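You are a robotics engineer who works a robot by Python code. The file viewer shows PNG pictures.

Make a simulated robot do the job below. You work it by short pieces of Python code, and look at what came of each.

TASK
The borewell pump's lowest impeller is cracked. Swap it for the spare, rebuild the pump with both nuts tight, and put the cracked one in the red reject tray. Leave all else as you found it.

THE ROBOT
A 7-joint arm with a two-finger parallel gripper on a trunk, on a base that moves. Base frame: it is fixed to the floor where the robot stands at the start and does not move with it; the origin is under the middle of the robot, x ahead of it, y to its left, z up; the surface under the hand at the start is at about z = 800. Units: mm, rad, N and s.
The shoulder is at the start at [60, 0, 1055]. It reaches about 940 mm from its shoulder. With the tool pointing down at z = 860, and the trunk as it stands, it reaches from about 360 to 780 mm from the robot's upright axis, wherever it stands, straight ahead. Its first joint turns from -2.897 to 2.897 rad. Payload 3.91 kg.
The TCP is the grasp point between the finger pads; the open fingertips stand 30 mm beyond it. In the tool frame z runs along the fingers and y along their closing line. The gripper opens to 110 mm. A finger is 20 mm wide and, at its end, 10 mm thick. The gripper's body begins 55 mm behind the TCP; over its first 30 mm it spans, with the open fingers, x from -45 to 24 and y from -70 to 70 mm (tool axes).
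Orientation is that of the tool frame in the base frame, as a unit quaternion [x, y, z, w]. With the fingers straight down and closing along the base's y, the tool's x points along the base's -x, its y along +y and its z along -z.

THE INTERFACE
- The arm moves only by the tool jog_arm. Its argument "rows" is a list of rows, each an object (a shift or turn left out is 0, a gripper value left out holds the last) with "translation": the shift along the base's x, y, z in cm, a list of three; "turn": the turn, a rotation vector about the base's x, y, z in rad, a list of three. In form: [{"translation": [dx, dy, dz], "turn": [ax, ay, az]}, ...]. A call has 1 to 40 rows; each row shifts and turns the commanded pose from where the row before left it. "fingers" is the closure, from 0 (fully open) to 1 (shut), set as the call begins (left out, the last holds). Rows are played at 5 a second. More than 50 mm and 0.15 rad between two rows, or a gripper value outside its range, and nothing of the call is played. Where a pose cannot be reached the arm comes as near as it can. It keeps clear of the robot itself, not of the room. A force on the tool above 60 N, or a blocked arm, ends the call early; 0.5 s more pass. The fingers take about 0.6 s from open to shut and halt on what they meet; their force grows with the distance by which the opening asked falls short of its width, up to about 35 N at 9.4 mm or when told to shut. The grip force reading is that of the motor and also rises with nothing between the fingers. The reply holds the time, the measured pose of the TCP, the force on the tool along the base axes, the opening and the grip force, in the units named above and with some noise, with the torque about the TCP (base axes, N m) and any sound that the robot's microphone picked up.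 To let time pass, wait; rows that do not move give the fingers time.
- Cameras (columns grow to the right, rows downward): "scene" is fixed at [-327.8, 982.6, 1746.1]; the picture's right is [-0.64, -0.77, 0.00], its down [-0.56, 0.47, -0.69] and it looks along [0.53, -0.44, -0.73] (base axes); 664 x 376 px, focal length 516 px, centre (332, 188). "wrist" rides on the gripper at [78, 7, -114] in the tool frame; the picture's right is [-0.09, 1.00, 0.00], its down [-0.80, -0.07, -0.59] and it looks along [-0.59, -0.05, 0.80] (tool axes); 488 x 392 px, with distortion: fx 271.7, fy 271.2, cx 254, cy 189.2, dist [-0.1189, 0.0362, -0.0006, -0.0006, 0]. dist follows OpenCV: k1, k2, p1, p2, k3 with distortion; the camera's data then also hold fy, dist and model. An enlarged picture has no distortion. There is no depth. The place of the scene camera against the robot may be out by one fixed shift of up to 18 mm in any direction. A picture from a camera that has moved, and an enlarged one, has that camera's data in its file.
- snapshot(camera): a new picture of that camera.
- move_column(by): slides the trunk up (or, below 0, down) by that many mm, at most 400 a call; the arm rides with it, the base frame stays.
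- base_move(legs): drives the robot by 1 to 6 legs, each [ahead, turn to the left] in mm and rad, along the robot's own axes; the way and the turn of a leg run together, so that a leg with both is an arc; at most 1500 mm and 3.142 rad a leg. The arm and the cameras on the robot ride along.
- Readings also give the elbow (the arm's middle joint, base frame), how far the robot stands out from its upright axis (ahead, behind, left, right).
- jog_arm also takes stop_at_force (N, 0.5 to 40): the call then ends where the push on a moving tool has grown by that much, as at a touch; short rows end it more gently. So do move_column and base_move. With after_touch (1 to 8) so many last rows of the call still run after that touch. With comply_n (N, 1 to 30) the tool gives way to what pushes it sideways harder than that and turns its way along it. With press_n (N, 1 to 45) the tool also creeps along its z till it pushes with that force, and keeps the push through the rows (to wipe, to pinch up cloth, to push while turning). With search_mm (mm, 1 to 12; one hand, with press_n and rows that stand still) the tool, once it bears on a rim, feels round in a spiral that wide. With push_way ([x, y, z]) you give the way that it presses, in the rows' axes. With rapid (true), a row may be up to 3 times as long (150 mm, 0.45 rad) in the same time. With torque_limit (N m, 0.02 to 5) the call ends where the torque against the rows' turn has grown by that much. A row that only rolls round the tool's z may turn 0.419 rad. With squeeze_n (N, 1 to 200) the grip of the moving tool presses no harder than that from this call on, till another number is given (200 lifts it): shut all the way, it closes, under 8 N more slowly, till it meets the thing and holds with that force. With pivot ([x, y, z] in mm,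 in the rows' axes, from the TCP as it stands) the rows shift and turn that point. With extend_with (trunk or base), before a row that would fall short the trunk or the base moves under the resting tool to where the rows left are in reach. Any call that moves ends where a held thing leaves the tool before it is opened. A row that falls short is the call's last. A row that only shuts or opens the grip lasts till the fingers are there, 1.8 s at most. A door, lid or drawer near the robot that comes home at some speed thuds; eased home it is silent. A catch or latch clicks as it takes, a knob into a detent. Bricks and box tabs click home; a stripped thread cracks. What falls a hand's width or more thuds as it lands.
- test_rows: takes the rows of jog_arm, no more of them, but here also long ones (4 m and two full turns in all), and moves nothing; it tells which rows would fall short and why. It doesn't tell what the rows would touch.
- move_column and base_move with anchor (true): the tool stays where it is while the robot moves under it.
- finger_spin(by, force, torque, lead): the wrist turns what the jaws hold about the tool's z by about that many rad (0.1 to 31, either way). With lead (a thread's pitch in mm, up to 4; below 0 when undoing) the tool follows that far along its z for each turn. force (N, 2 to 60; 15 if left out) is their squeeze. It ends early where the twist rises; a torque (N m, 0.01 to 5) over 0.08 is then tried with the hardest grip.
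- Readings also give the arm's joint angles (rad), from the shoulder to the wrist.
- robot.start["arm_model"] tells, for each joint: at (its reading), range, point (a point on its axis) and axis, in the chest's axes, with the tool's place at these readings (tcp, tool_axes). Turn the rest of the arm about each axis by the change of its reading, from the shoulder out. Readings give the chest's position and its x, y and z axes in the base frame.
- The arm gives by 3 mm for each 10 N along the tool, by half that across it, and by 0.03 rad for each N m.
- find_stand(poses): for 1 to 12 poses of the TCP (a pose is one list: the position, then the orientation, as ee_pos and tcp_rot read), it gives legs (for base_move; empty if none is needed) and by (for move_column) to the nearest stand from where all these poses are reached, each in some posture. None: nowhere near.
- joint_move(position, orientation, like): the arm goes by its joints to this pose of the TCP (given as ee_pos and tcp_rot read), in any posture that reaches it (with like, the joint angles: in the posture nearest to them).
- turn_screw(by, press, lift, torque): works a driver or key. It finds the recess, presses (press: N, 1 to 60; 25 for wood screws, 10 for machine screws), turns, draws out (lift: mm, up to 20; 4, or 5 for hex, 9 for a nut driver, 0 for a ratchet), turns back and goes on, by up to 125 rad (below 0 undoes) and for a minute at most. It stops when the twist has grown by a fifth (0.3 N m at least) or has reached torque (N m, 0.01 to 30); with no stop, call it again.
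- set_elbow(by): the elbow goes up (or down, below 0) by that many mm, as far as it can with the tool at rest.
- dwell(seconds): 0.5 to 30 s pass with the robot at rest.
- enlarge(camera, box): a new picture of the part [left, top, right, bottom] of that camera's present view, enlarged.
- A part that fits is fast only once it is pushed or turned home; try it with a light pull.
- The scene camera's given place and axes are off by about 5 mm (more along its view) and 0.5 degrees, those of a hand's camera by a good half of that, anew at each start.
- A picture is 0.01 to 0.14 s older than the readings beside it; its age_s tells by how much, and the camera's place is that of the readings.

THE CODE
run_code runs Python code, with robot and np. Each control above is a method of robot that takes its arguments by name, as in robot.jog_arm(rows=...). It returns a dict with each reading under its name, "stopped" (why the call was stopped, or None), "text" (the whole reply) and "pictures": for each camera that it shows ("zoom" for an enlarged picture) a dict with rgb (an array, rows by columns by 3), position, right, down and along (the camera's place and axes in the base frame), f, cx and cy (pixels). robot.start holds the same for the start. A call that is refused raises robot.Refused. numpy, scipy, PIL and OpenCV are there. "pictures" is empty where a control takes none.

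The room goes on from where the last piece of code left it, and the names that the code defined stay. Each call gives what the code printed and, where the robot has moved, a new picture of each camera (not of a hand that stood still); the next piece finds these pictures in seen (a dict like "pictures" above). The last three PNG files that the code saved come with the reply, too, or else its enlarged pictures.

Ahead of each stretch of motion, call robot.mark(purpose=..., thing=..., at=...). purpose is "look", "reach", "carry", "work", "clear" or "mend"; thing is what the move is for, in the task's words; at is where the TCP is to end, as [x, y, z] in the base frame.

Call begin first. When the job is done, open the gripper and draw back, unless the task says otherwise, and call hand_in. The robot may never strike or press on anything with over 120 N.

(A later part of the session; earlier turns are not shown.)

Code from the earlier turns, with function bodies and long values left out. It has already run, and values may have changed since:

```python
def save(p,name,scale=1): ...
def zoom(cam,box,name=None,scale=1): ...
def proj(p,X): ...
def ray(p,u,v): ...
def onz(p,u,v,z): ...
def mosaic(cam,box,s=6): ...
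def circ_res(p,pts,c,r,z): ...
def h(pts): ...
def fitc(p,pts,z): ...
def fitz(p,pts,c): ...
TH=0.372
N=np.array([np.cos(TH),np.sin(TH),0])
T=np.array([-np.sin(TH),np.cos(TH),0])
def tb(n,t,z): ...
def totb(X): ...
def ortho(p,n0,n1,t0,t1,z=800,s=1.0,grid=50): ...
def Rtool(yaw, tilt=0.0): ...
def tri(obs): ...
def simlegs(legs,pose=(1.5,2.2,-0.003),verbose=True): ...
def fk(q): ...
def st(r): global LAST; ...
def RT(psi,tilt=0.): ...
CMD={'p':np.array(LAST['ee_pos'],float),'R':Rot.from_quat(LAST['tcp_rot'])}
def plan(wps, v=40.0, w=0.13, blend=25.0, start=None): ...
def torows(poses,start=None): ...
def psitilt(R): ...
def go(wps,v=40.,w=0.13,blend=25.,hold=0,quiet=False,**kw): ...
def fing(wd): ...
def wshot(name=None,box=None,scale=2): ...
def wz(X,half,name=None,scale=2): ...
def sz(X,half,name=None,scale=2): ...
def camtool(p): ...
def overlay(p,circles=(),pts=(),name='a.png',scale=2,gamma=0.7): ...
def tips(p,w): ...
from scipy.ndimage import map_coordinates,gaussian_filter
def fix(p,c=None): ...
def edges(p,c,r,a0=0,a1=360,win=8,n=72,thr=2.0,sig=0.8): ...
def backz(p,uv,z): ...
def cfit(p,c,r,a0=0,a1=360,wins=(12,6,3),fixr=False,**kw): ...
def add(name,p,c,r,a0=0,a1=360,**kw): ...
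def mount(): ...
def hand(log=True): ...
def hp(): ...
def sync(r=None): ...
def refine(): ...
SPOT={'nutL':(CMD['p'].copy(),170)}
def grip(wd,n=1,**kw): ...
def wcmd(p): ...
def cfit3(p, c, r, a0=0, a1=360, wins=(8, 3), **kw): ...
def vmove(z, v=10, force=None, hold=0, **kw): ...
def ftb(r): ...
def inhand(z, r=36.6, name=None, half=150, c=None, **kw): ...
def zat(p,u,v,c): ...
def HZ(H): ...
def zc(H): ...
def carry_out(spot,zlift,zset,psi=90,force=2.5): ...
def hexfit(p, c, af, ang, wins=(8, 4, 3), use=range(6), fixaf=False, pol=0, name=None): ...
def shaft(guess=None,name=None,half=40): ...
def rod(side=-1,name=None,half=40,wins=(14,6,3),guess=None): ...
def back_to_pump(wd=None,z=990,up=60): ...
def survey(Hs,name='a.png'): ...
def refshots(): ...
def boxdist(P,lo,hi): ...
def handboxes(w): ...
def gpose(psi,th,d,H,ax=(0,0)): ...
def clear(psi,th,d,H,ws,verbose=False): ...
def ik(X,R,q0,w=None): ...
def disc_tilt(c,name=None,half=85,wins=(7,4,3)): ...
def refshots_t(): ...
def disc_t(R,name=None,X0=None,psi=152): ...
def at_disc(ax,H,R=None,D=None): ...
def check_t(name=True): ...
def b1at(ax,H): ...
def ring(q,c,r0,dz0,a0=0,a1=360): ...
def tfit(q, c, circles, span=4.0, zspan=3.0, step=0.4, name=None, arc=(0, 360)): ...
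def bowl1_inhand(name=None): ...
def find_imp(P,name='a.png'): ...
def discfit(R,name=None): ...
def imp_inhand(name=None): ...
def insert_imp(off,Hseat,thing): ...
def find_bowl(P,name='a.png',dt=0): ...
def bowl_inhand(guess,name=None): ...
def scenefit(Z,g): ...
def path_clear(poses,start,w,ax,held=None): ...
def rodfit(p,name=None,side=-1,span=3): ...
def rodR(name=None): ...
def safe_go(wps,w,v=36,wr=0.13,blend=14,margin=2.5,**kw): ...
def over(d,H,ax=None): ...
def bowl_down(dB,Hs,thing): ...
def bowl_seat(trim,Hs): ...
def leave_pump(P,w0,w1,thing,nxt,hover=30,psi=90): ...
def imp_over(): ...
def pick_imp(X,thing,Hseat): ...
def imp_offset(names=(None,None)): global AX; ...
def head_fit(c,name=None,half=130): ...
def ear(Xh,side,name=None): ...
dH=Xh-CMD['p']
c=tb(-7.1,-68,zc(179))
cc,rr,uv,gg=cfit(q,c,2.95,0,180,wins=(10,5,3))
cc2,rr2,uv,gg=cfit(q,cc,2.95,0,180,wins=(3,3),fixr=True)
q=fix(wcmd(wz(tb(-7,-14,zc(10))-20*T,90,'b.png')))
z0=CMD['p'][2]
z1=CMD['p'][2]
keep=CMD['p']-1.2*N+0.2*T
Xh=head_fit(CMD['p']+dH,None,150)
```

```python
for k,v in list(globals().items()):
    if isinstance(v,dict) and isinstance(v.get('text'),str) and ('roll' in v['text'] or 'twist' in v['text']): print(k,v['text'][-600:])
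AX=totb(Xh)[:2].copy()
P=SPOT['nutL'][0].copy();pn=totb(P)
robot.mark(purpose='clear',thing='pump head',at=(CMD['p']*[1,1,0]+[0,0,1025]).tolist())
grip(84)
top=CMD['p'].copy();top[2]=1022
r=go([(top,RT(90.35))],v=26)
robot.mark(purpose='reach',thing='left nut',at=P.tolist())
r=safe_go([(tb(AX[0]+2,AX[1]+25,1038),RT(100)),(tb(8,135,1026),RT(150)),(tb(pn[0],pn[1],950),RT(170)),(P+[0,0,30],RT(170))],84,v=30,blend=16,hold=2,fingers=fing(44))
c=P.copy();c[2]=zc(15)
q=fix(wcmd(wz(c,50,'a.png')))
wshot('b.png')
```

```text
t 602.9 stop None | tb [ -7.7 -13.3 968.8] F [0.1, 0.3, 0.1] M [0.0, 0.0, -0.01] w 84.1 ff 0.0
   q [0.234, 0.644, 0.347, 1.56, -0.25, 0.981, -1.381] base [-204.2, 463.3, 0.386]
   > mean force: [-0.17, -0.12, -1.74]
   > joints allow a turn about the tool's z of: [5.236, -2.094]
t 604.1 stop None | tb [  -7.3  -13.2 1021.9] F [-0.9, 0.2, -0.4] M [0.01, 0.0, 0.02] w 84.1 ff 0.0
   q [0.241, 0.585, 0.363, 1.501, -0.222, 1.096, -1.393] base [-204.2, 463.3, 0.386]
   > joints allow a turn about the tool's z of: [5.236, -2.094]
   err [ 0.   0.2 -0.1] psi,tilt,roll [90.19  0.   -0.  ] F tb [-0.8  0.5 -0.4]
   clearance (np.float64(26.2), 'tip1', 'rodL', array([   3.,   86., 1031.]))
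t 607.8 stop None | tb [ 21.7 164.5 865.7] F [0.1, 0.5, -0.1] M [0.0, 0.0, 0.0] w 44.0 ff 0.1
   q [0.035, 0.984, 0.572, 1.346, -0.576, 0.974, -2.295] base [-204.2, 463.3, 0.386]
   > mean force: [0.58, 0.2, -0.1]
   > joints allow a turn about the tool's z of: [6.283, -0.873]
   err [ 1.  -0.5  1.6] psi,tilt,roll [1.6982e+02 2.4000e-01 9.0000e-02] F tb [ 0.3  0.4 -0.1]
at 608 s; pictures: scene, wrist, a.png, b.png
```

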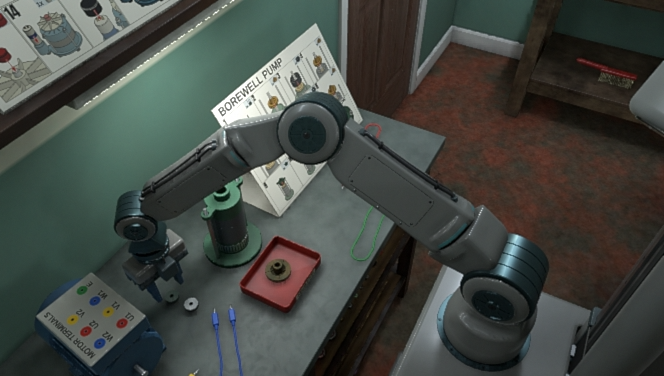

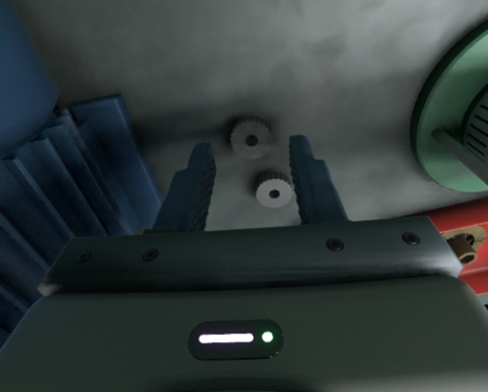

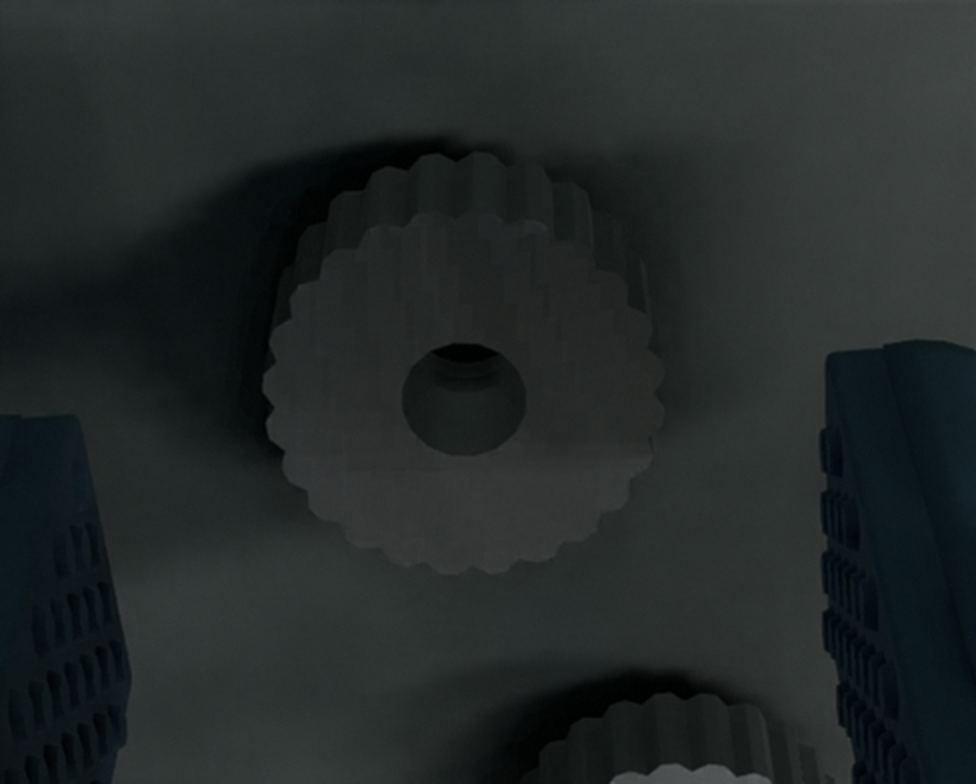

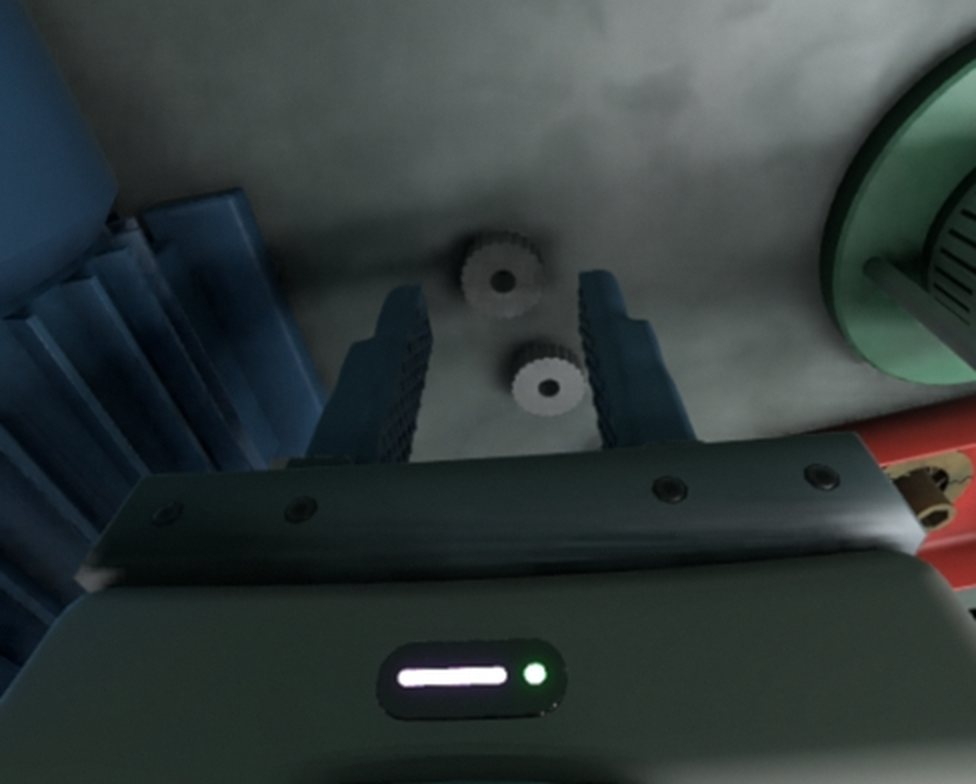

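```python
def nut_fit(c,name=None,half=42):
    q=fix(wcmd(wz(c,half)))
    q2=dict(q);a=q['rgb'].astype(float);a=np.clip((a-a.min())*255/max(np.percentile(a,99)-a.min(),1),0,255);q2['rgb']=a
    g=gaussian_filter(a.mean(2),1);an=np.linspace(0,2*np.pi,48,endpoint=False);E=np.c_[np.cos(an),np.sin(an),0*an]
    rg=np.arange(-4,4.01,.2);C=np.array([c+[x,y,0] for x in rg for y in rg])
    f=lambda r:map_coordinates(g,proj(q,C[:,None]+r*E[None]).reshape(-1,2).T[::-1],order=1).reshape(len(C),-1)
    s=np.minimum(np.abs(f(3.95)-f(4.6)),20).mean(1)
    ch,rh,uv,gg=cfit(q2,C[s.argmax()],4.3,wins=(4,3))
    uv=edges(q2,ch,13.6,0,360,win=10,n=240,thr=4);Pp=backz(q,uv,c[2])[:,:2];rr=np.hypot(*(Pp-ch[:2]).T)
    print('   hole',totb(ch).round(2),round(rh,3),gg,'knurl r pct',np.percentile(rr,[10,50,90]).round(2))
    if name: overlay(q2,[(ch,rh),(ch,14)],[ch],name,gamma=1)
    return ch,rh
c=P.copy();c[2]=zc(15)
ch,rh=nut_fit(c,'a.png')
c2=SPOT['nutR'][0].copy();c2[2]=zc(15);ch2,rh2=nut_fit(c2,'b.png')
print(totb(hand()[0]),totb(CMD['p']))
```

```text
hole [ 20.99 165.48 816.4 ] 4.295 (72, 72) knurl r pct [13.22 13.67 13.91]
   hole [-26.08 160.51 816.4 ] 4.273 (72, 72) knurl r pct [13.25 13.69 13.91]
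[ 22.47478188 164.58206965 866.30559825] [ 20.6537742  165.00105899 864.11679899]
at 608 s; pictures: a.png, b.png
```

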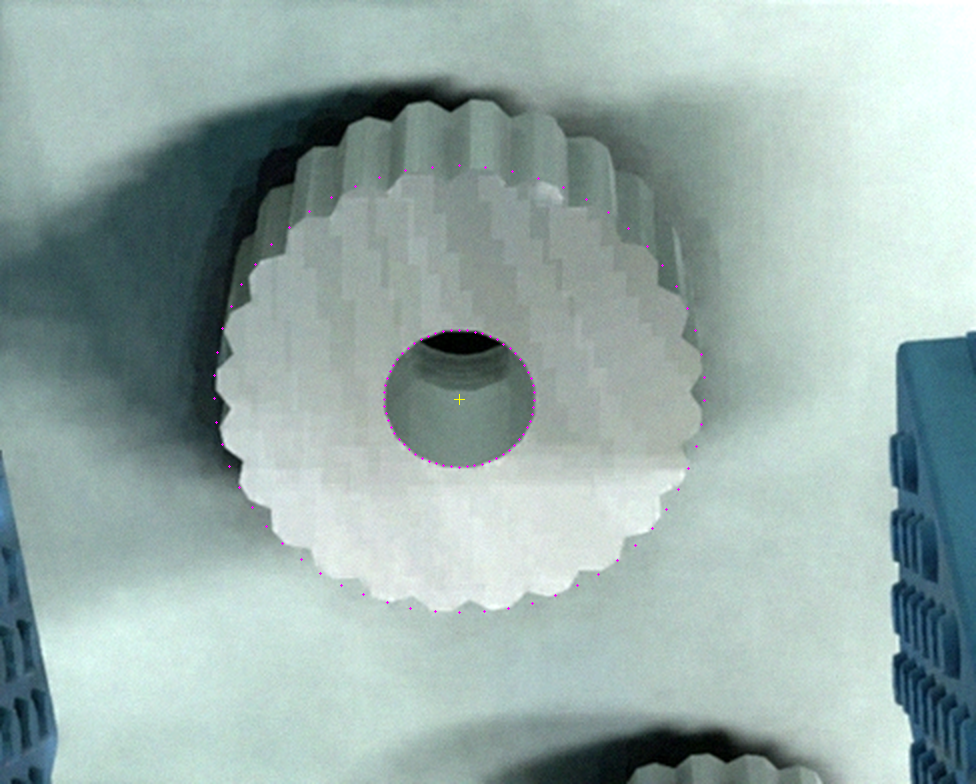

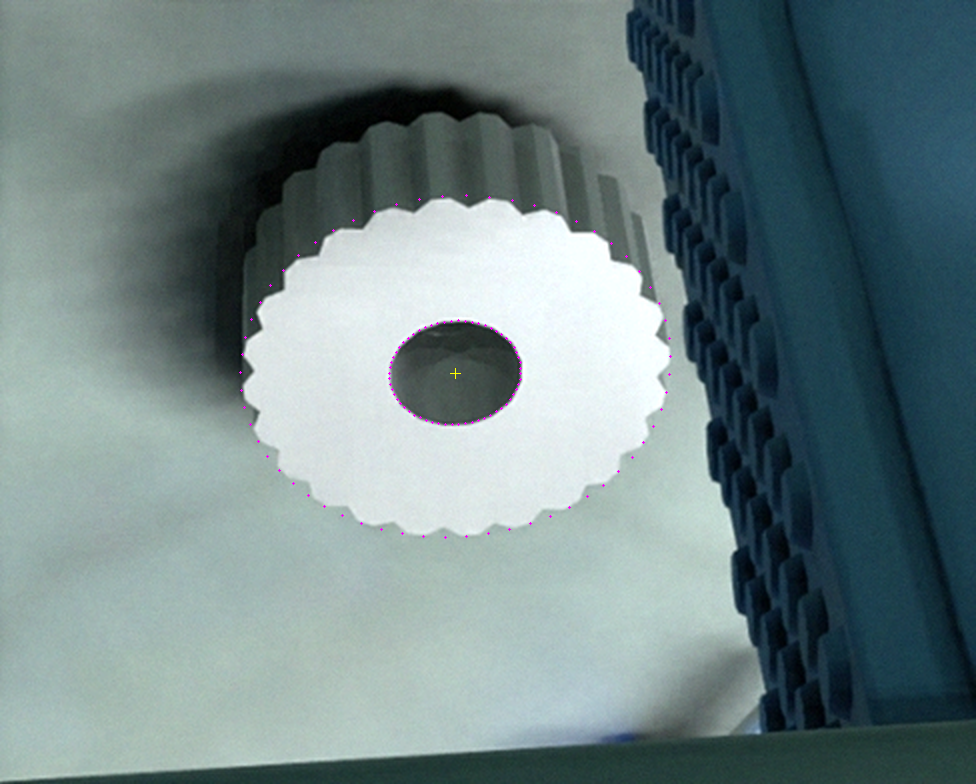

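```python
G=tb(20.5,165.55,834.3)
r=go([(G,RT(170))],v=7,stop_at_force=8)
assert not r['stopped']
RL=AX+[0,53]
robot.mark(purpose='carry',thing='left nut',at=tb(RL[0],RL[1],1007).tolist())
r=grip(0,4)
r=vmove(CMD['p'][2]+20,v=4)
assert not r['stopped']
ch,rh=nut_fit(CMD['p']+[0,0,-19],'a.png')
dN=ch-CMD['p'];print((totb(ch)-totb(CMD['p'])).round(2))
```

```text
t 609.5 stop None | tb [ 19.7 164.4 834.9] F [0.1, -0.1, 0.6] M [-0.03, 0.02, 0.02] w 44.0 ff 0.1
   q [0.024, 1.026, 0.552, 1.353, -0.597, 0.925, -2.281] base [-204.2, 463.3, 0.386]
   > joints allow a turn about the tool's z of: [6.283, -0.873]
   err [-0.8 -1.2  0.6] psi,tilt,roll [ 1.6982e+02  1.1000e-01 -1.0000e-02] F tb [ 0.1 -0.1  0.6]
t 610.6 stop None | tb [ 19.8 164.3 834.7] F [-0.2, 0.8, 0.0] M [0.01, 0.0, -0.02] w 26.8 ff 35.6
   q [0.023, 1.028, 0.552, 1.353, -0.597, 0.925, -2.281] base [-204.2, 463.3, 0.386]
   > mean force: [0.06, -0.13, 0.03]
   > joints allow a turn about the tool's z of: [6.283, -0.873]
t 612.3 stop None | tb [ 20.4 163.9 855.5] F [0.0, 0.0, -0.2] M [-0.01, 0.01, 0.01] w 26.8 ff 34.9
   q [0.031, 0.997, 0.564, 1.351, -0.583, 0.956, -2.29] base [-204.2, 463.3, 0.386]
   > joints allow a turn about the tool's z of: [6.283, -0.873]
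   cmd [ 20.5  165.55 854.3 ] F tb [ 0.   0.  -0.2]
   hole [ 21.34 165.74 835.3 ] 4.339 (72, 72) knurl r pct [13.37 13.97 14.27]
[  0.84   0.19 -19.  ]
at 612 s; pictures: scene, wrist, a.png
```

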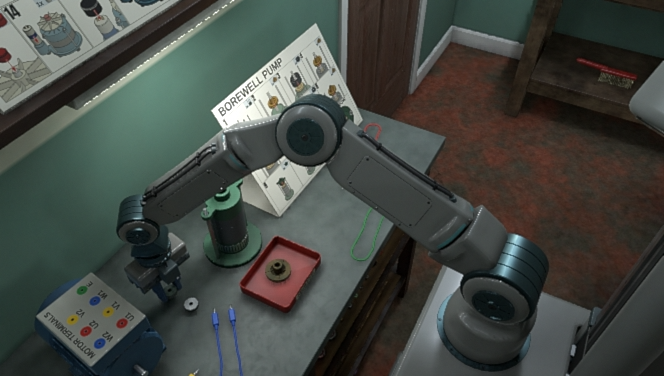

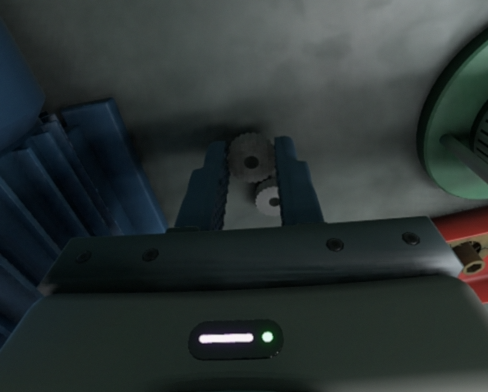

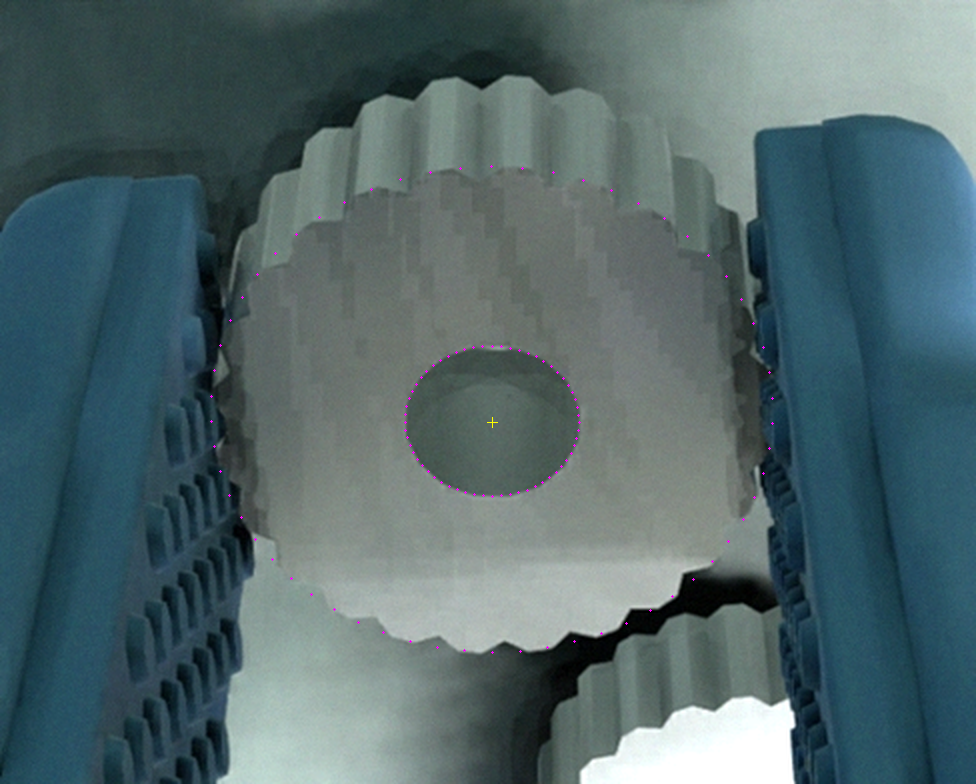

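```python
dN=1.25*N+0.1*T+np.array([0,0,-18.3])
hv=tb(RL[0],RL[1],1048)-dN*[1,1,0]
r=safe_go([(tb(20.5,163,950),RT(170)),(tb(2,115,1040),RT(170)),(hv,RT(170))],28,v=30,blend=22,hold=3)
assert not r['stopped']
ch,rh=nut_fit(CMD['p']+dN,'a.png');print((totb(ch)-totb(CMD['p'])).round(2))
wz(tb(RL[0],RL[1]-30,zc(179)),110,'b.png')
rd=rodfit(wcmd(wz(tb(RL[0],RL[1],zc(179)),40)),'c.png',side=1,span=4);print(rd)
```

```text
clearance (np.float64(33.6), 'tip1', 'rodL', array([  -4.,   68., 1045.]))
t 615.2 stop None | tb [  -9.2   39.  1048. ] F [0.3, 0.0, 0.3] M [0.02, 0.02, 0.03] w 26.8 ff 34.7
   q [0.347, 0.63, 0.689, 1.454, -0.414, 1.203, -2.553] base [-204.2, 463.3, 0.386]
   > mean force: [-0.36, -0.02, -0.9]
   > joints allow a turn about the tool's z of: [6.283, -0.873]
   err [-1.1 -1.4  0. ] psi,tilt,roll [ 1.6982e+02  1.1000e-01 -1.0000e-02] F tb [ 0.3 -0.1  0.3]
   hole [  -6.9    40.52 1029.7 ] 4.324 (72, 72) knurl r pct [13.27 13.79 14.26]
[  1.21   0.1  -18.3 ]
(array([ -3.89603421,  42.19955413, 980.4       ]), np.float64(2.959653019074298), (54, 54))
at 615 s; pictures: scene, wrist, a.png, b.png, c.png
```

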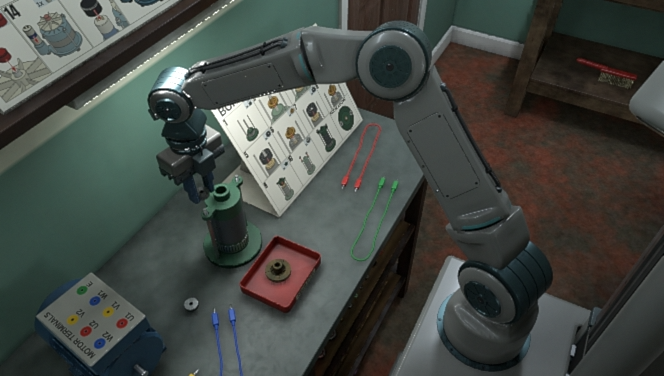

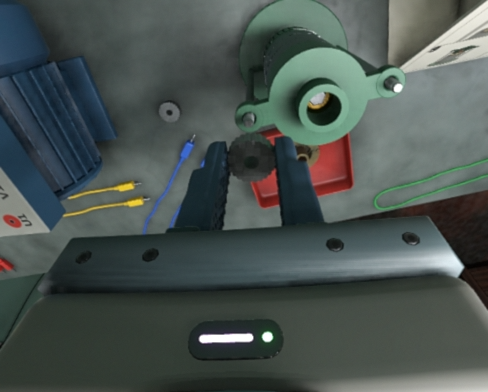

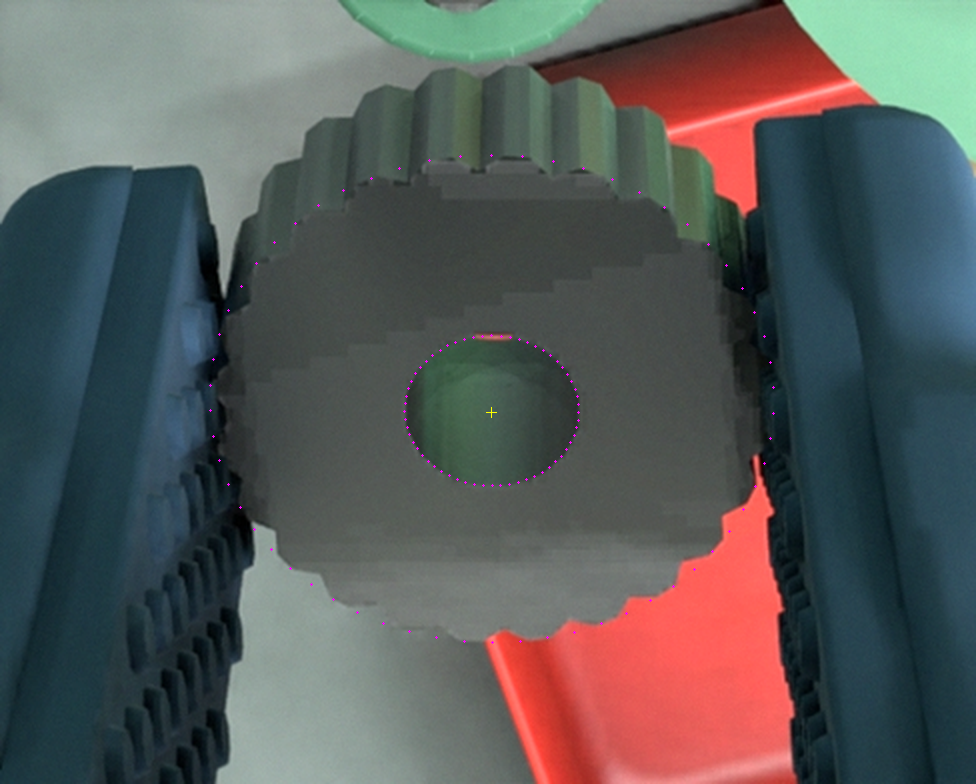

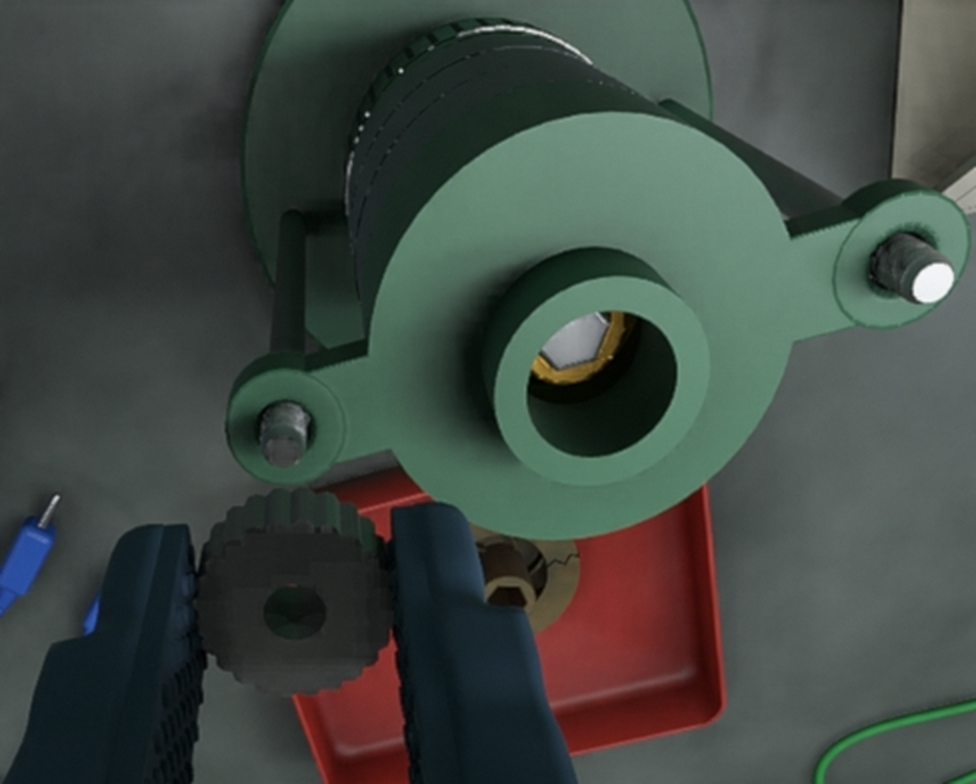

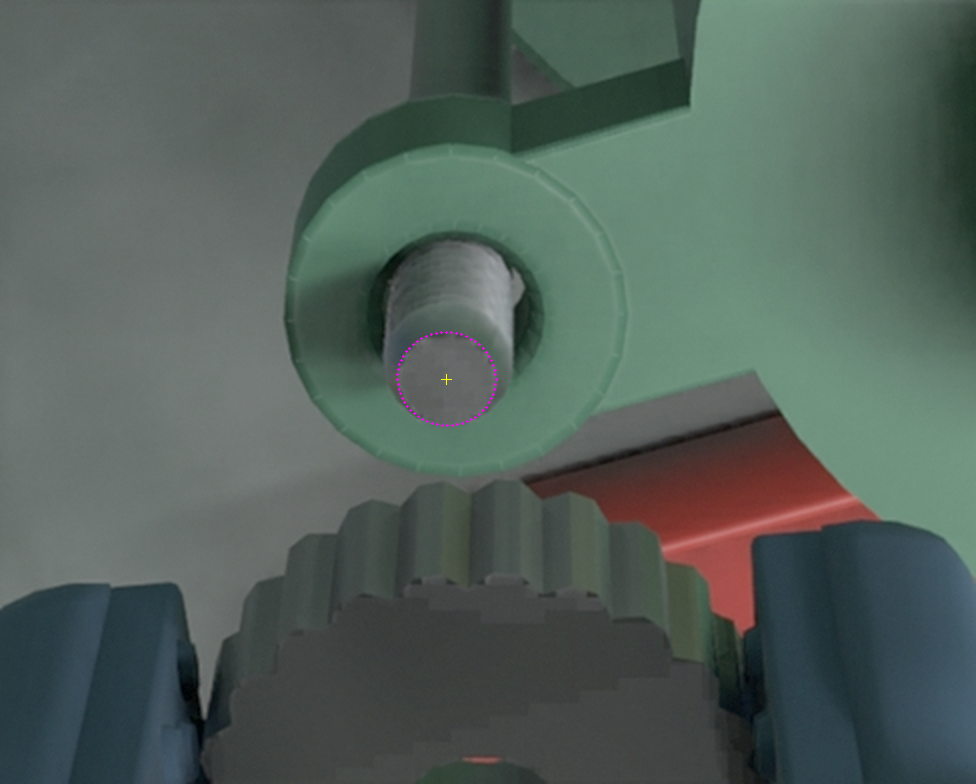

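```python
def outlet(c,name=None,half=70):
    q=fix(wcmd(wz(c,half)));X,g=tfit(q,c,[(17,0),(11.93,0)],span=4,zspan=3,name=name)
    c1,r1,uv,g1=cfit(q,np.r_[X[:2],zc(184)],11.93,wins=(5,3))
    print('   outlet 3d',totb(X).round(2),g,'level fit',totb(c1).round(2),round(r1,3),g1);return totb(X),totb(c1),r1
o=outlet(tb(-4,-11,zc(184)),'a.png')
AX=np.array([-3.8,-11.])
rr_=rodfit(wcmd(wz(tb(AX[0],AX[1]-53,zc(179)),40)),'b.png',side=-1,span=4);print(rr_, 'spacing',rd[0]-rr_[0])
c=tb(-4,-11,zc(166));q=fix(wcmd(wz(c,110)));X,g=tfit(q,c,[(36.5,0),(17,18),(11.93,18)],name='c.png');print(totb(X),g)
for s in(1,-1):
    c=X+53*s*T;q=fix(wcmd(wz(c,42)));cc,rr,uv,gg=cfit(q,c,11,wins=(10,5,3));print(s,totb(cc).round(2),rr,gg)
print(totb(hand()[0]),psitilt(hand()[1]))
```

```text
outlet 3d [ -4.57 -10.61 985.34] (143, 143) level fit [ -4.54 -10.61 985.4 ] 11.924 (71, 71)
(array([ -3.54013387, -63.17947407, 980.4       ]), np.float64(2.969110519423471), (72, 72)) spacing [ -0.35590034 105.3790282    0.        ]
[ -4.52046583 -10.57113372 967.32504155] (203, 204)
1 [ -5.15  42.26 967.33] 10.941403975014842 (66, 66)
-1 [ -3.66 -63.46 967.33] 10.634082408616528 (61, 61)
[  -9.12698071   39.28210424 1046.96790996] [1.699e+02 1.400e-01 2.000e-02]
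at 615 s; pictures: a.png, b.png, c.png
```

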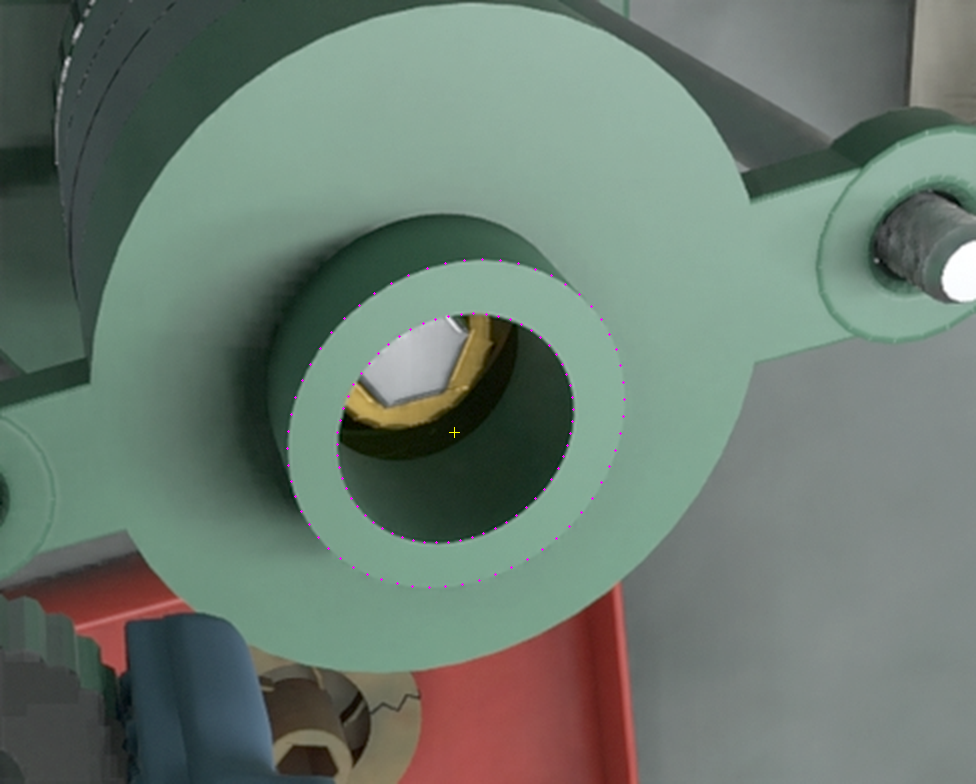

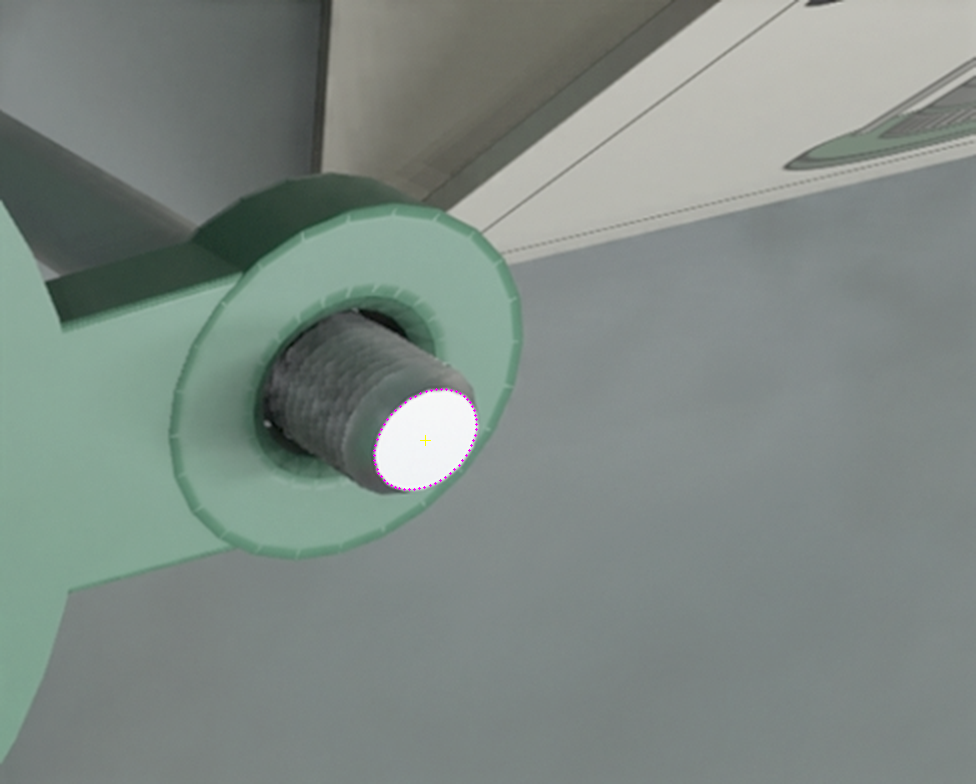

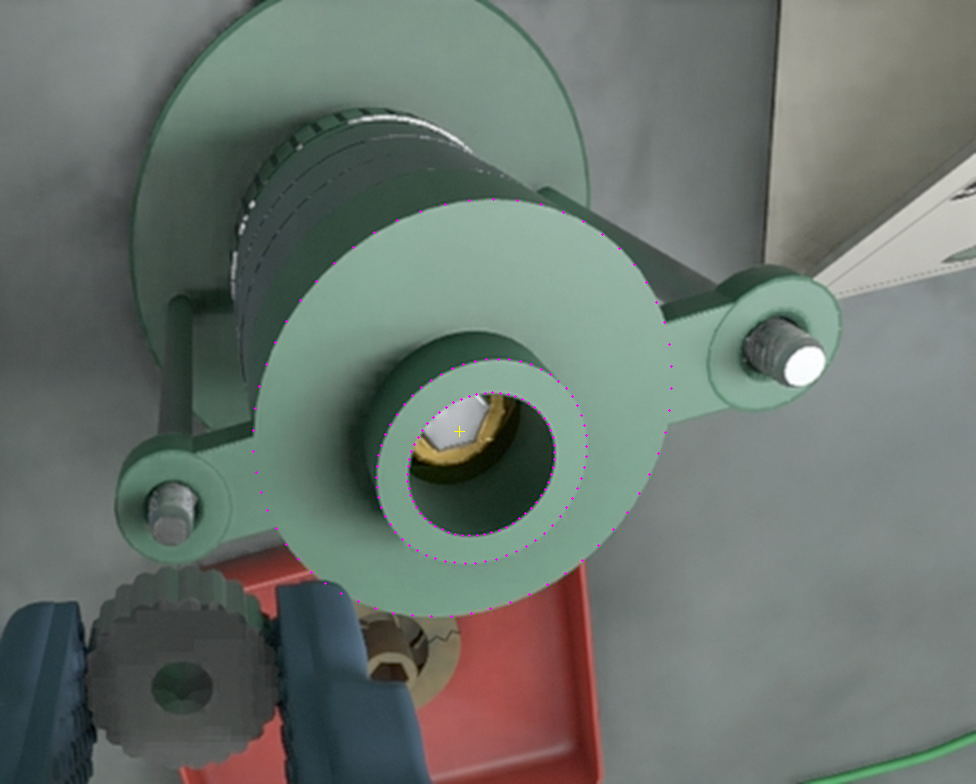

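```python
dN=1.22*N+0.1*T+np.array([0,0,-18.3])
tg=tb(-4.33,42.25,1016.6)-dN*[1,1,0]
robot.mark(purpose='work',thing='left nut onto its tie rod',at=(tg-[0,0,10]).tolist())
r=go([(tg+[0,0,16],RT(170)),(tg,RT(170))],v=8,blend=6,hold=2)
o=outlet(tb(-4.5,-10.6,zc(184)),'a.png')
rod=o[0]+[0.2,52.85,-6.0];nut=totb(CMD['p']+dN)
print('rod',rod.round(2),'nut-rod',(nut-rod).round(2))
rr_=rodfit(wcmd(wz(tb(AX[0],AX[1]-53,zc(179)),40)),'b.png',side=-1,span=4);print(rr_)
sz(tb(-13,34,985),55,'c.png')
```

```text
t 616.9 stop None | tb [  -6.1   41.3 1017.8] F [0.7, -1.1, -0.4] M [-0.03, 0.02, -0.01] w 26.8 ff 34.9
   q [0.333, 0.665, 0.672, 1.487, -0.438, 1.14, -2.532] base [-204.2, 463.3, 0.386]
   > mean force: [-0.01, 0.12, -0.32]
   > joints allow a turn about the tool's z of: [6.283, -0.873]
   err [-0.5 -0.8  1.2] psi,tilt,roll [ 1.6982e+02  1.1000e-01 -1.0000e-02] F tb [ 0.3 -1.3 -0.4]
   outlet 3d [ -4.36 -11.14 984.72] (143, 144) level fit [ -4.01 -10.99 985.4 ] 11.879 (72, 72)
rod [ -4.16  41.71 978.72] nut-rod [-0.17  0.54 19.58]
(array([ -2.89091326, -63.26739373, 980.4       ]), np.float64(2.958032000717438), (72, 72))
at 617 s; pictures: scene, wrist, a.png, b.png, c.png
```

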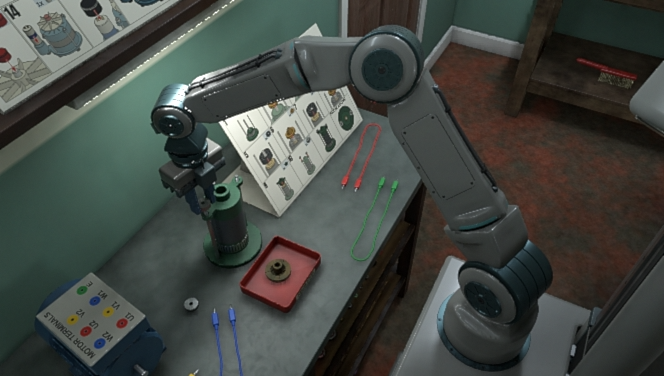

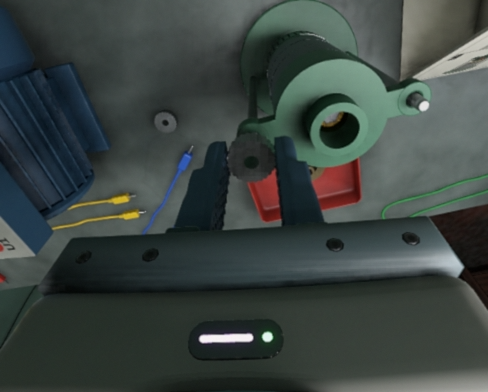

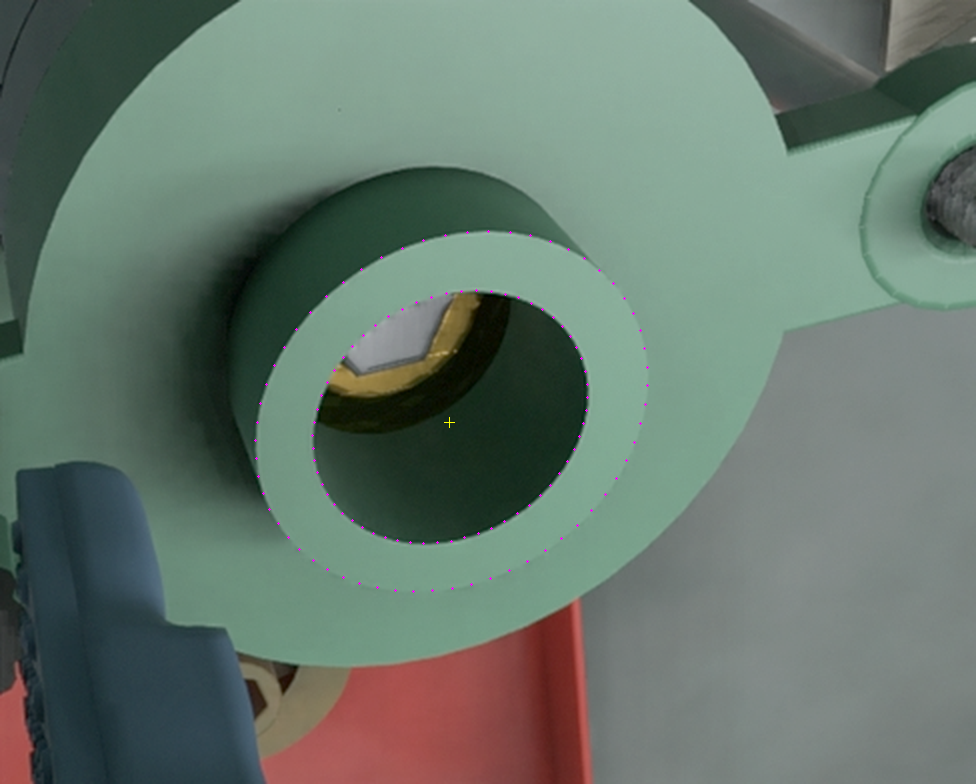

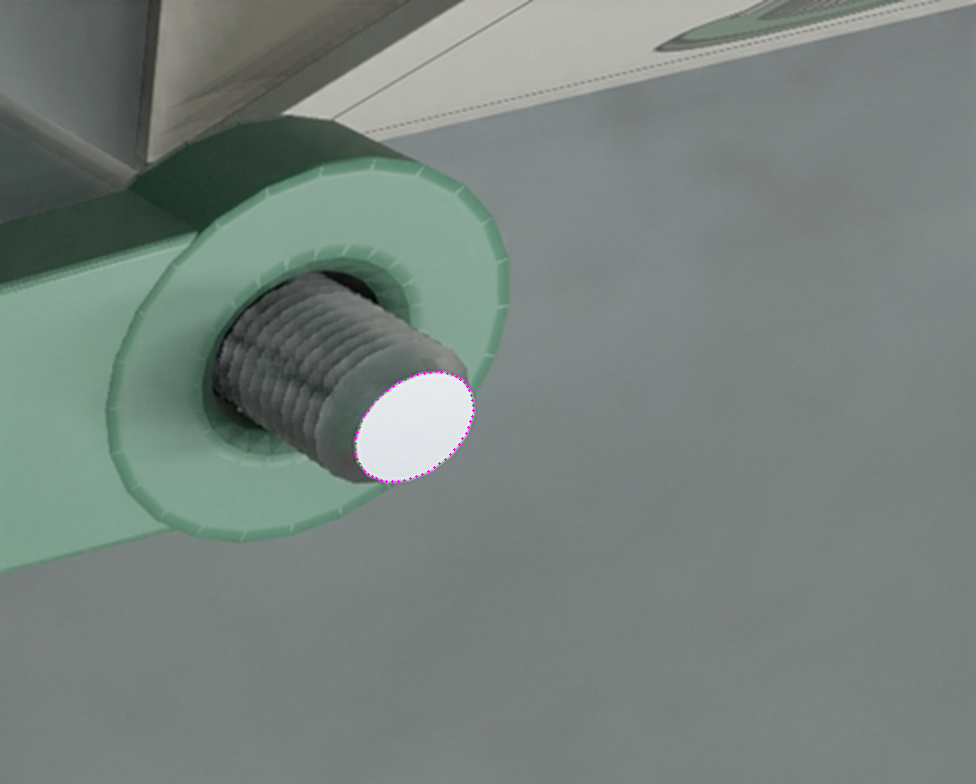

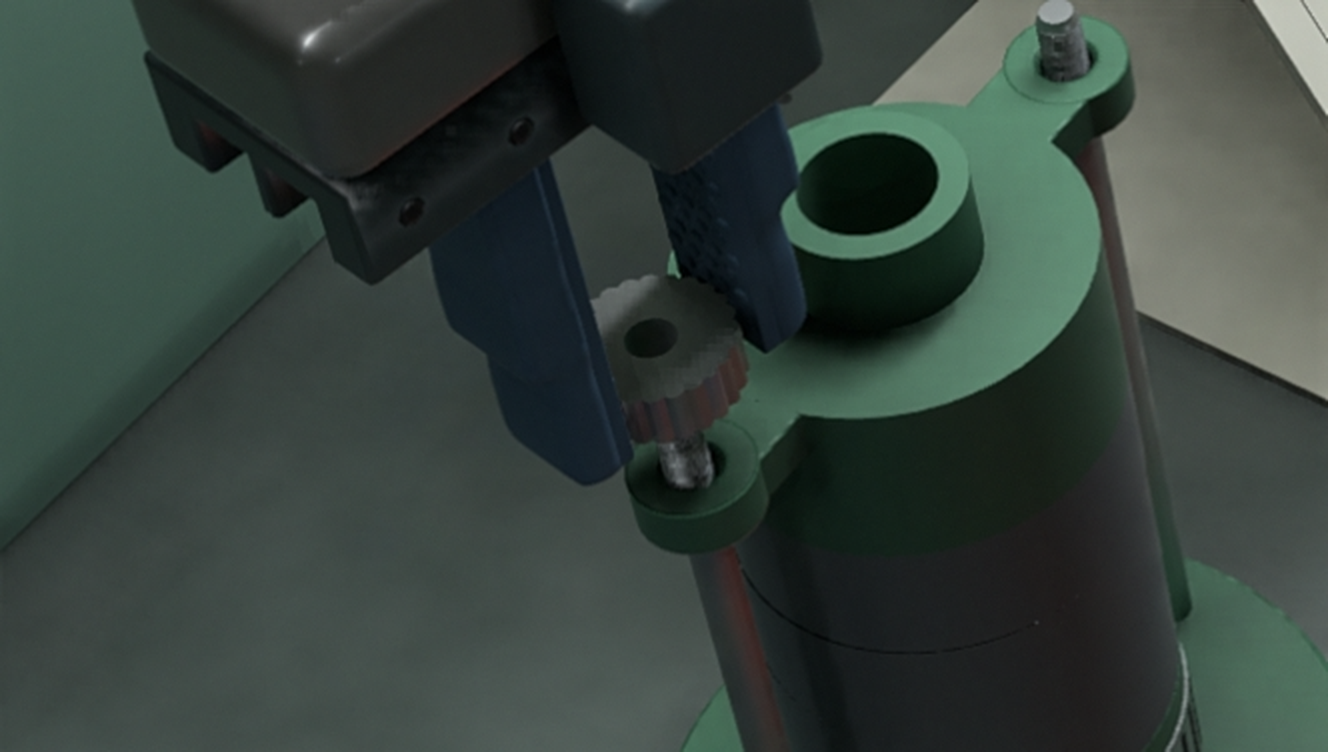

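```python
z1=CMD['p'][2];keep=CMD['p']+0.15*N-0.45*T
r=go([(keep-[0,0,1.5],None),(keep-[0,0,15.5],None)],v=1.3,blend=0.5,stop_at_force=4)
print('went',z1-CMD['p'][2])
o=outlet(tb(-4.5,-10.6,zc(184))+(CMD['p']-keep)*[1,1,0],'a.png')
ch,rh=nut_fit(CMD['p']+dN,'b.png');print((totb(ch)-totb(CMD['p'])).round(2))
rod=o[0]+[0.2,52.85,-6.0];nut=totb(ch)
print('rod',rod.round(2),'nut-rod',(nut-rod).round(2),'nut bottom above ear',nut[2]-15-(o[0][2]-18))
sz(tb(-13,34,985),55,'c.png')
```

```text
t 619.7 stop stopped in row 12: the force on the tool changed by as much as was asked; the commanded pose now lies on the row's line, as far along as the tool got | tb [  -6.7   43.  1004.6] F [0.1, -0.2, 0.3] M [0.05, -0.01, -0.03] w 26.8 ff 34.9
   q [0.332, 0.677, 0.667, 1.503, -0.447, 1.115, -2.527] base [-204.2, 463.3, 0.386]
   > joints allow a turn about the tool's z of: [6.283, -0.873]
   > stopped in row 12: the force on the tool changed by as much as was asked; the commanded pose now lies on the row's line, as far along as the tool got
   err [-0.5  1.1 -0.8] psi,tilt,roll [ 1.6982e+02  2.3000e-01 -2.0000e-02] F tb [ 0.  -0.2  0.3]
went 11.18096000150183
   outlet 3d [ -5.25 -11.27 985.37] (143, 144) level fit [ -5.23 -11.27 985.4 ] 11.931 (72, 72)
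   hole [ -4.8   41.83 987.12] 4.315 (72, 72) knurl r pct [13.26 13.77 14.05]
[ 1.41e+00 -1.00e-02 -1.83e+01]
rod [ -5.05  41.58 979.37] nut-rod [0.25 0.25 7.75] nut bottom above ear 4.747465007686969
at 620 s; pictures: scene, wrist, a.png, b.png, c.png
```

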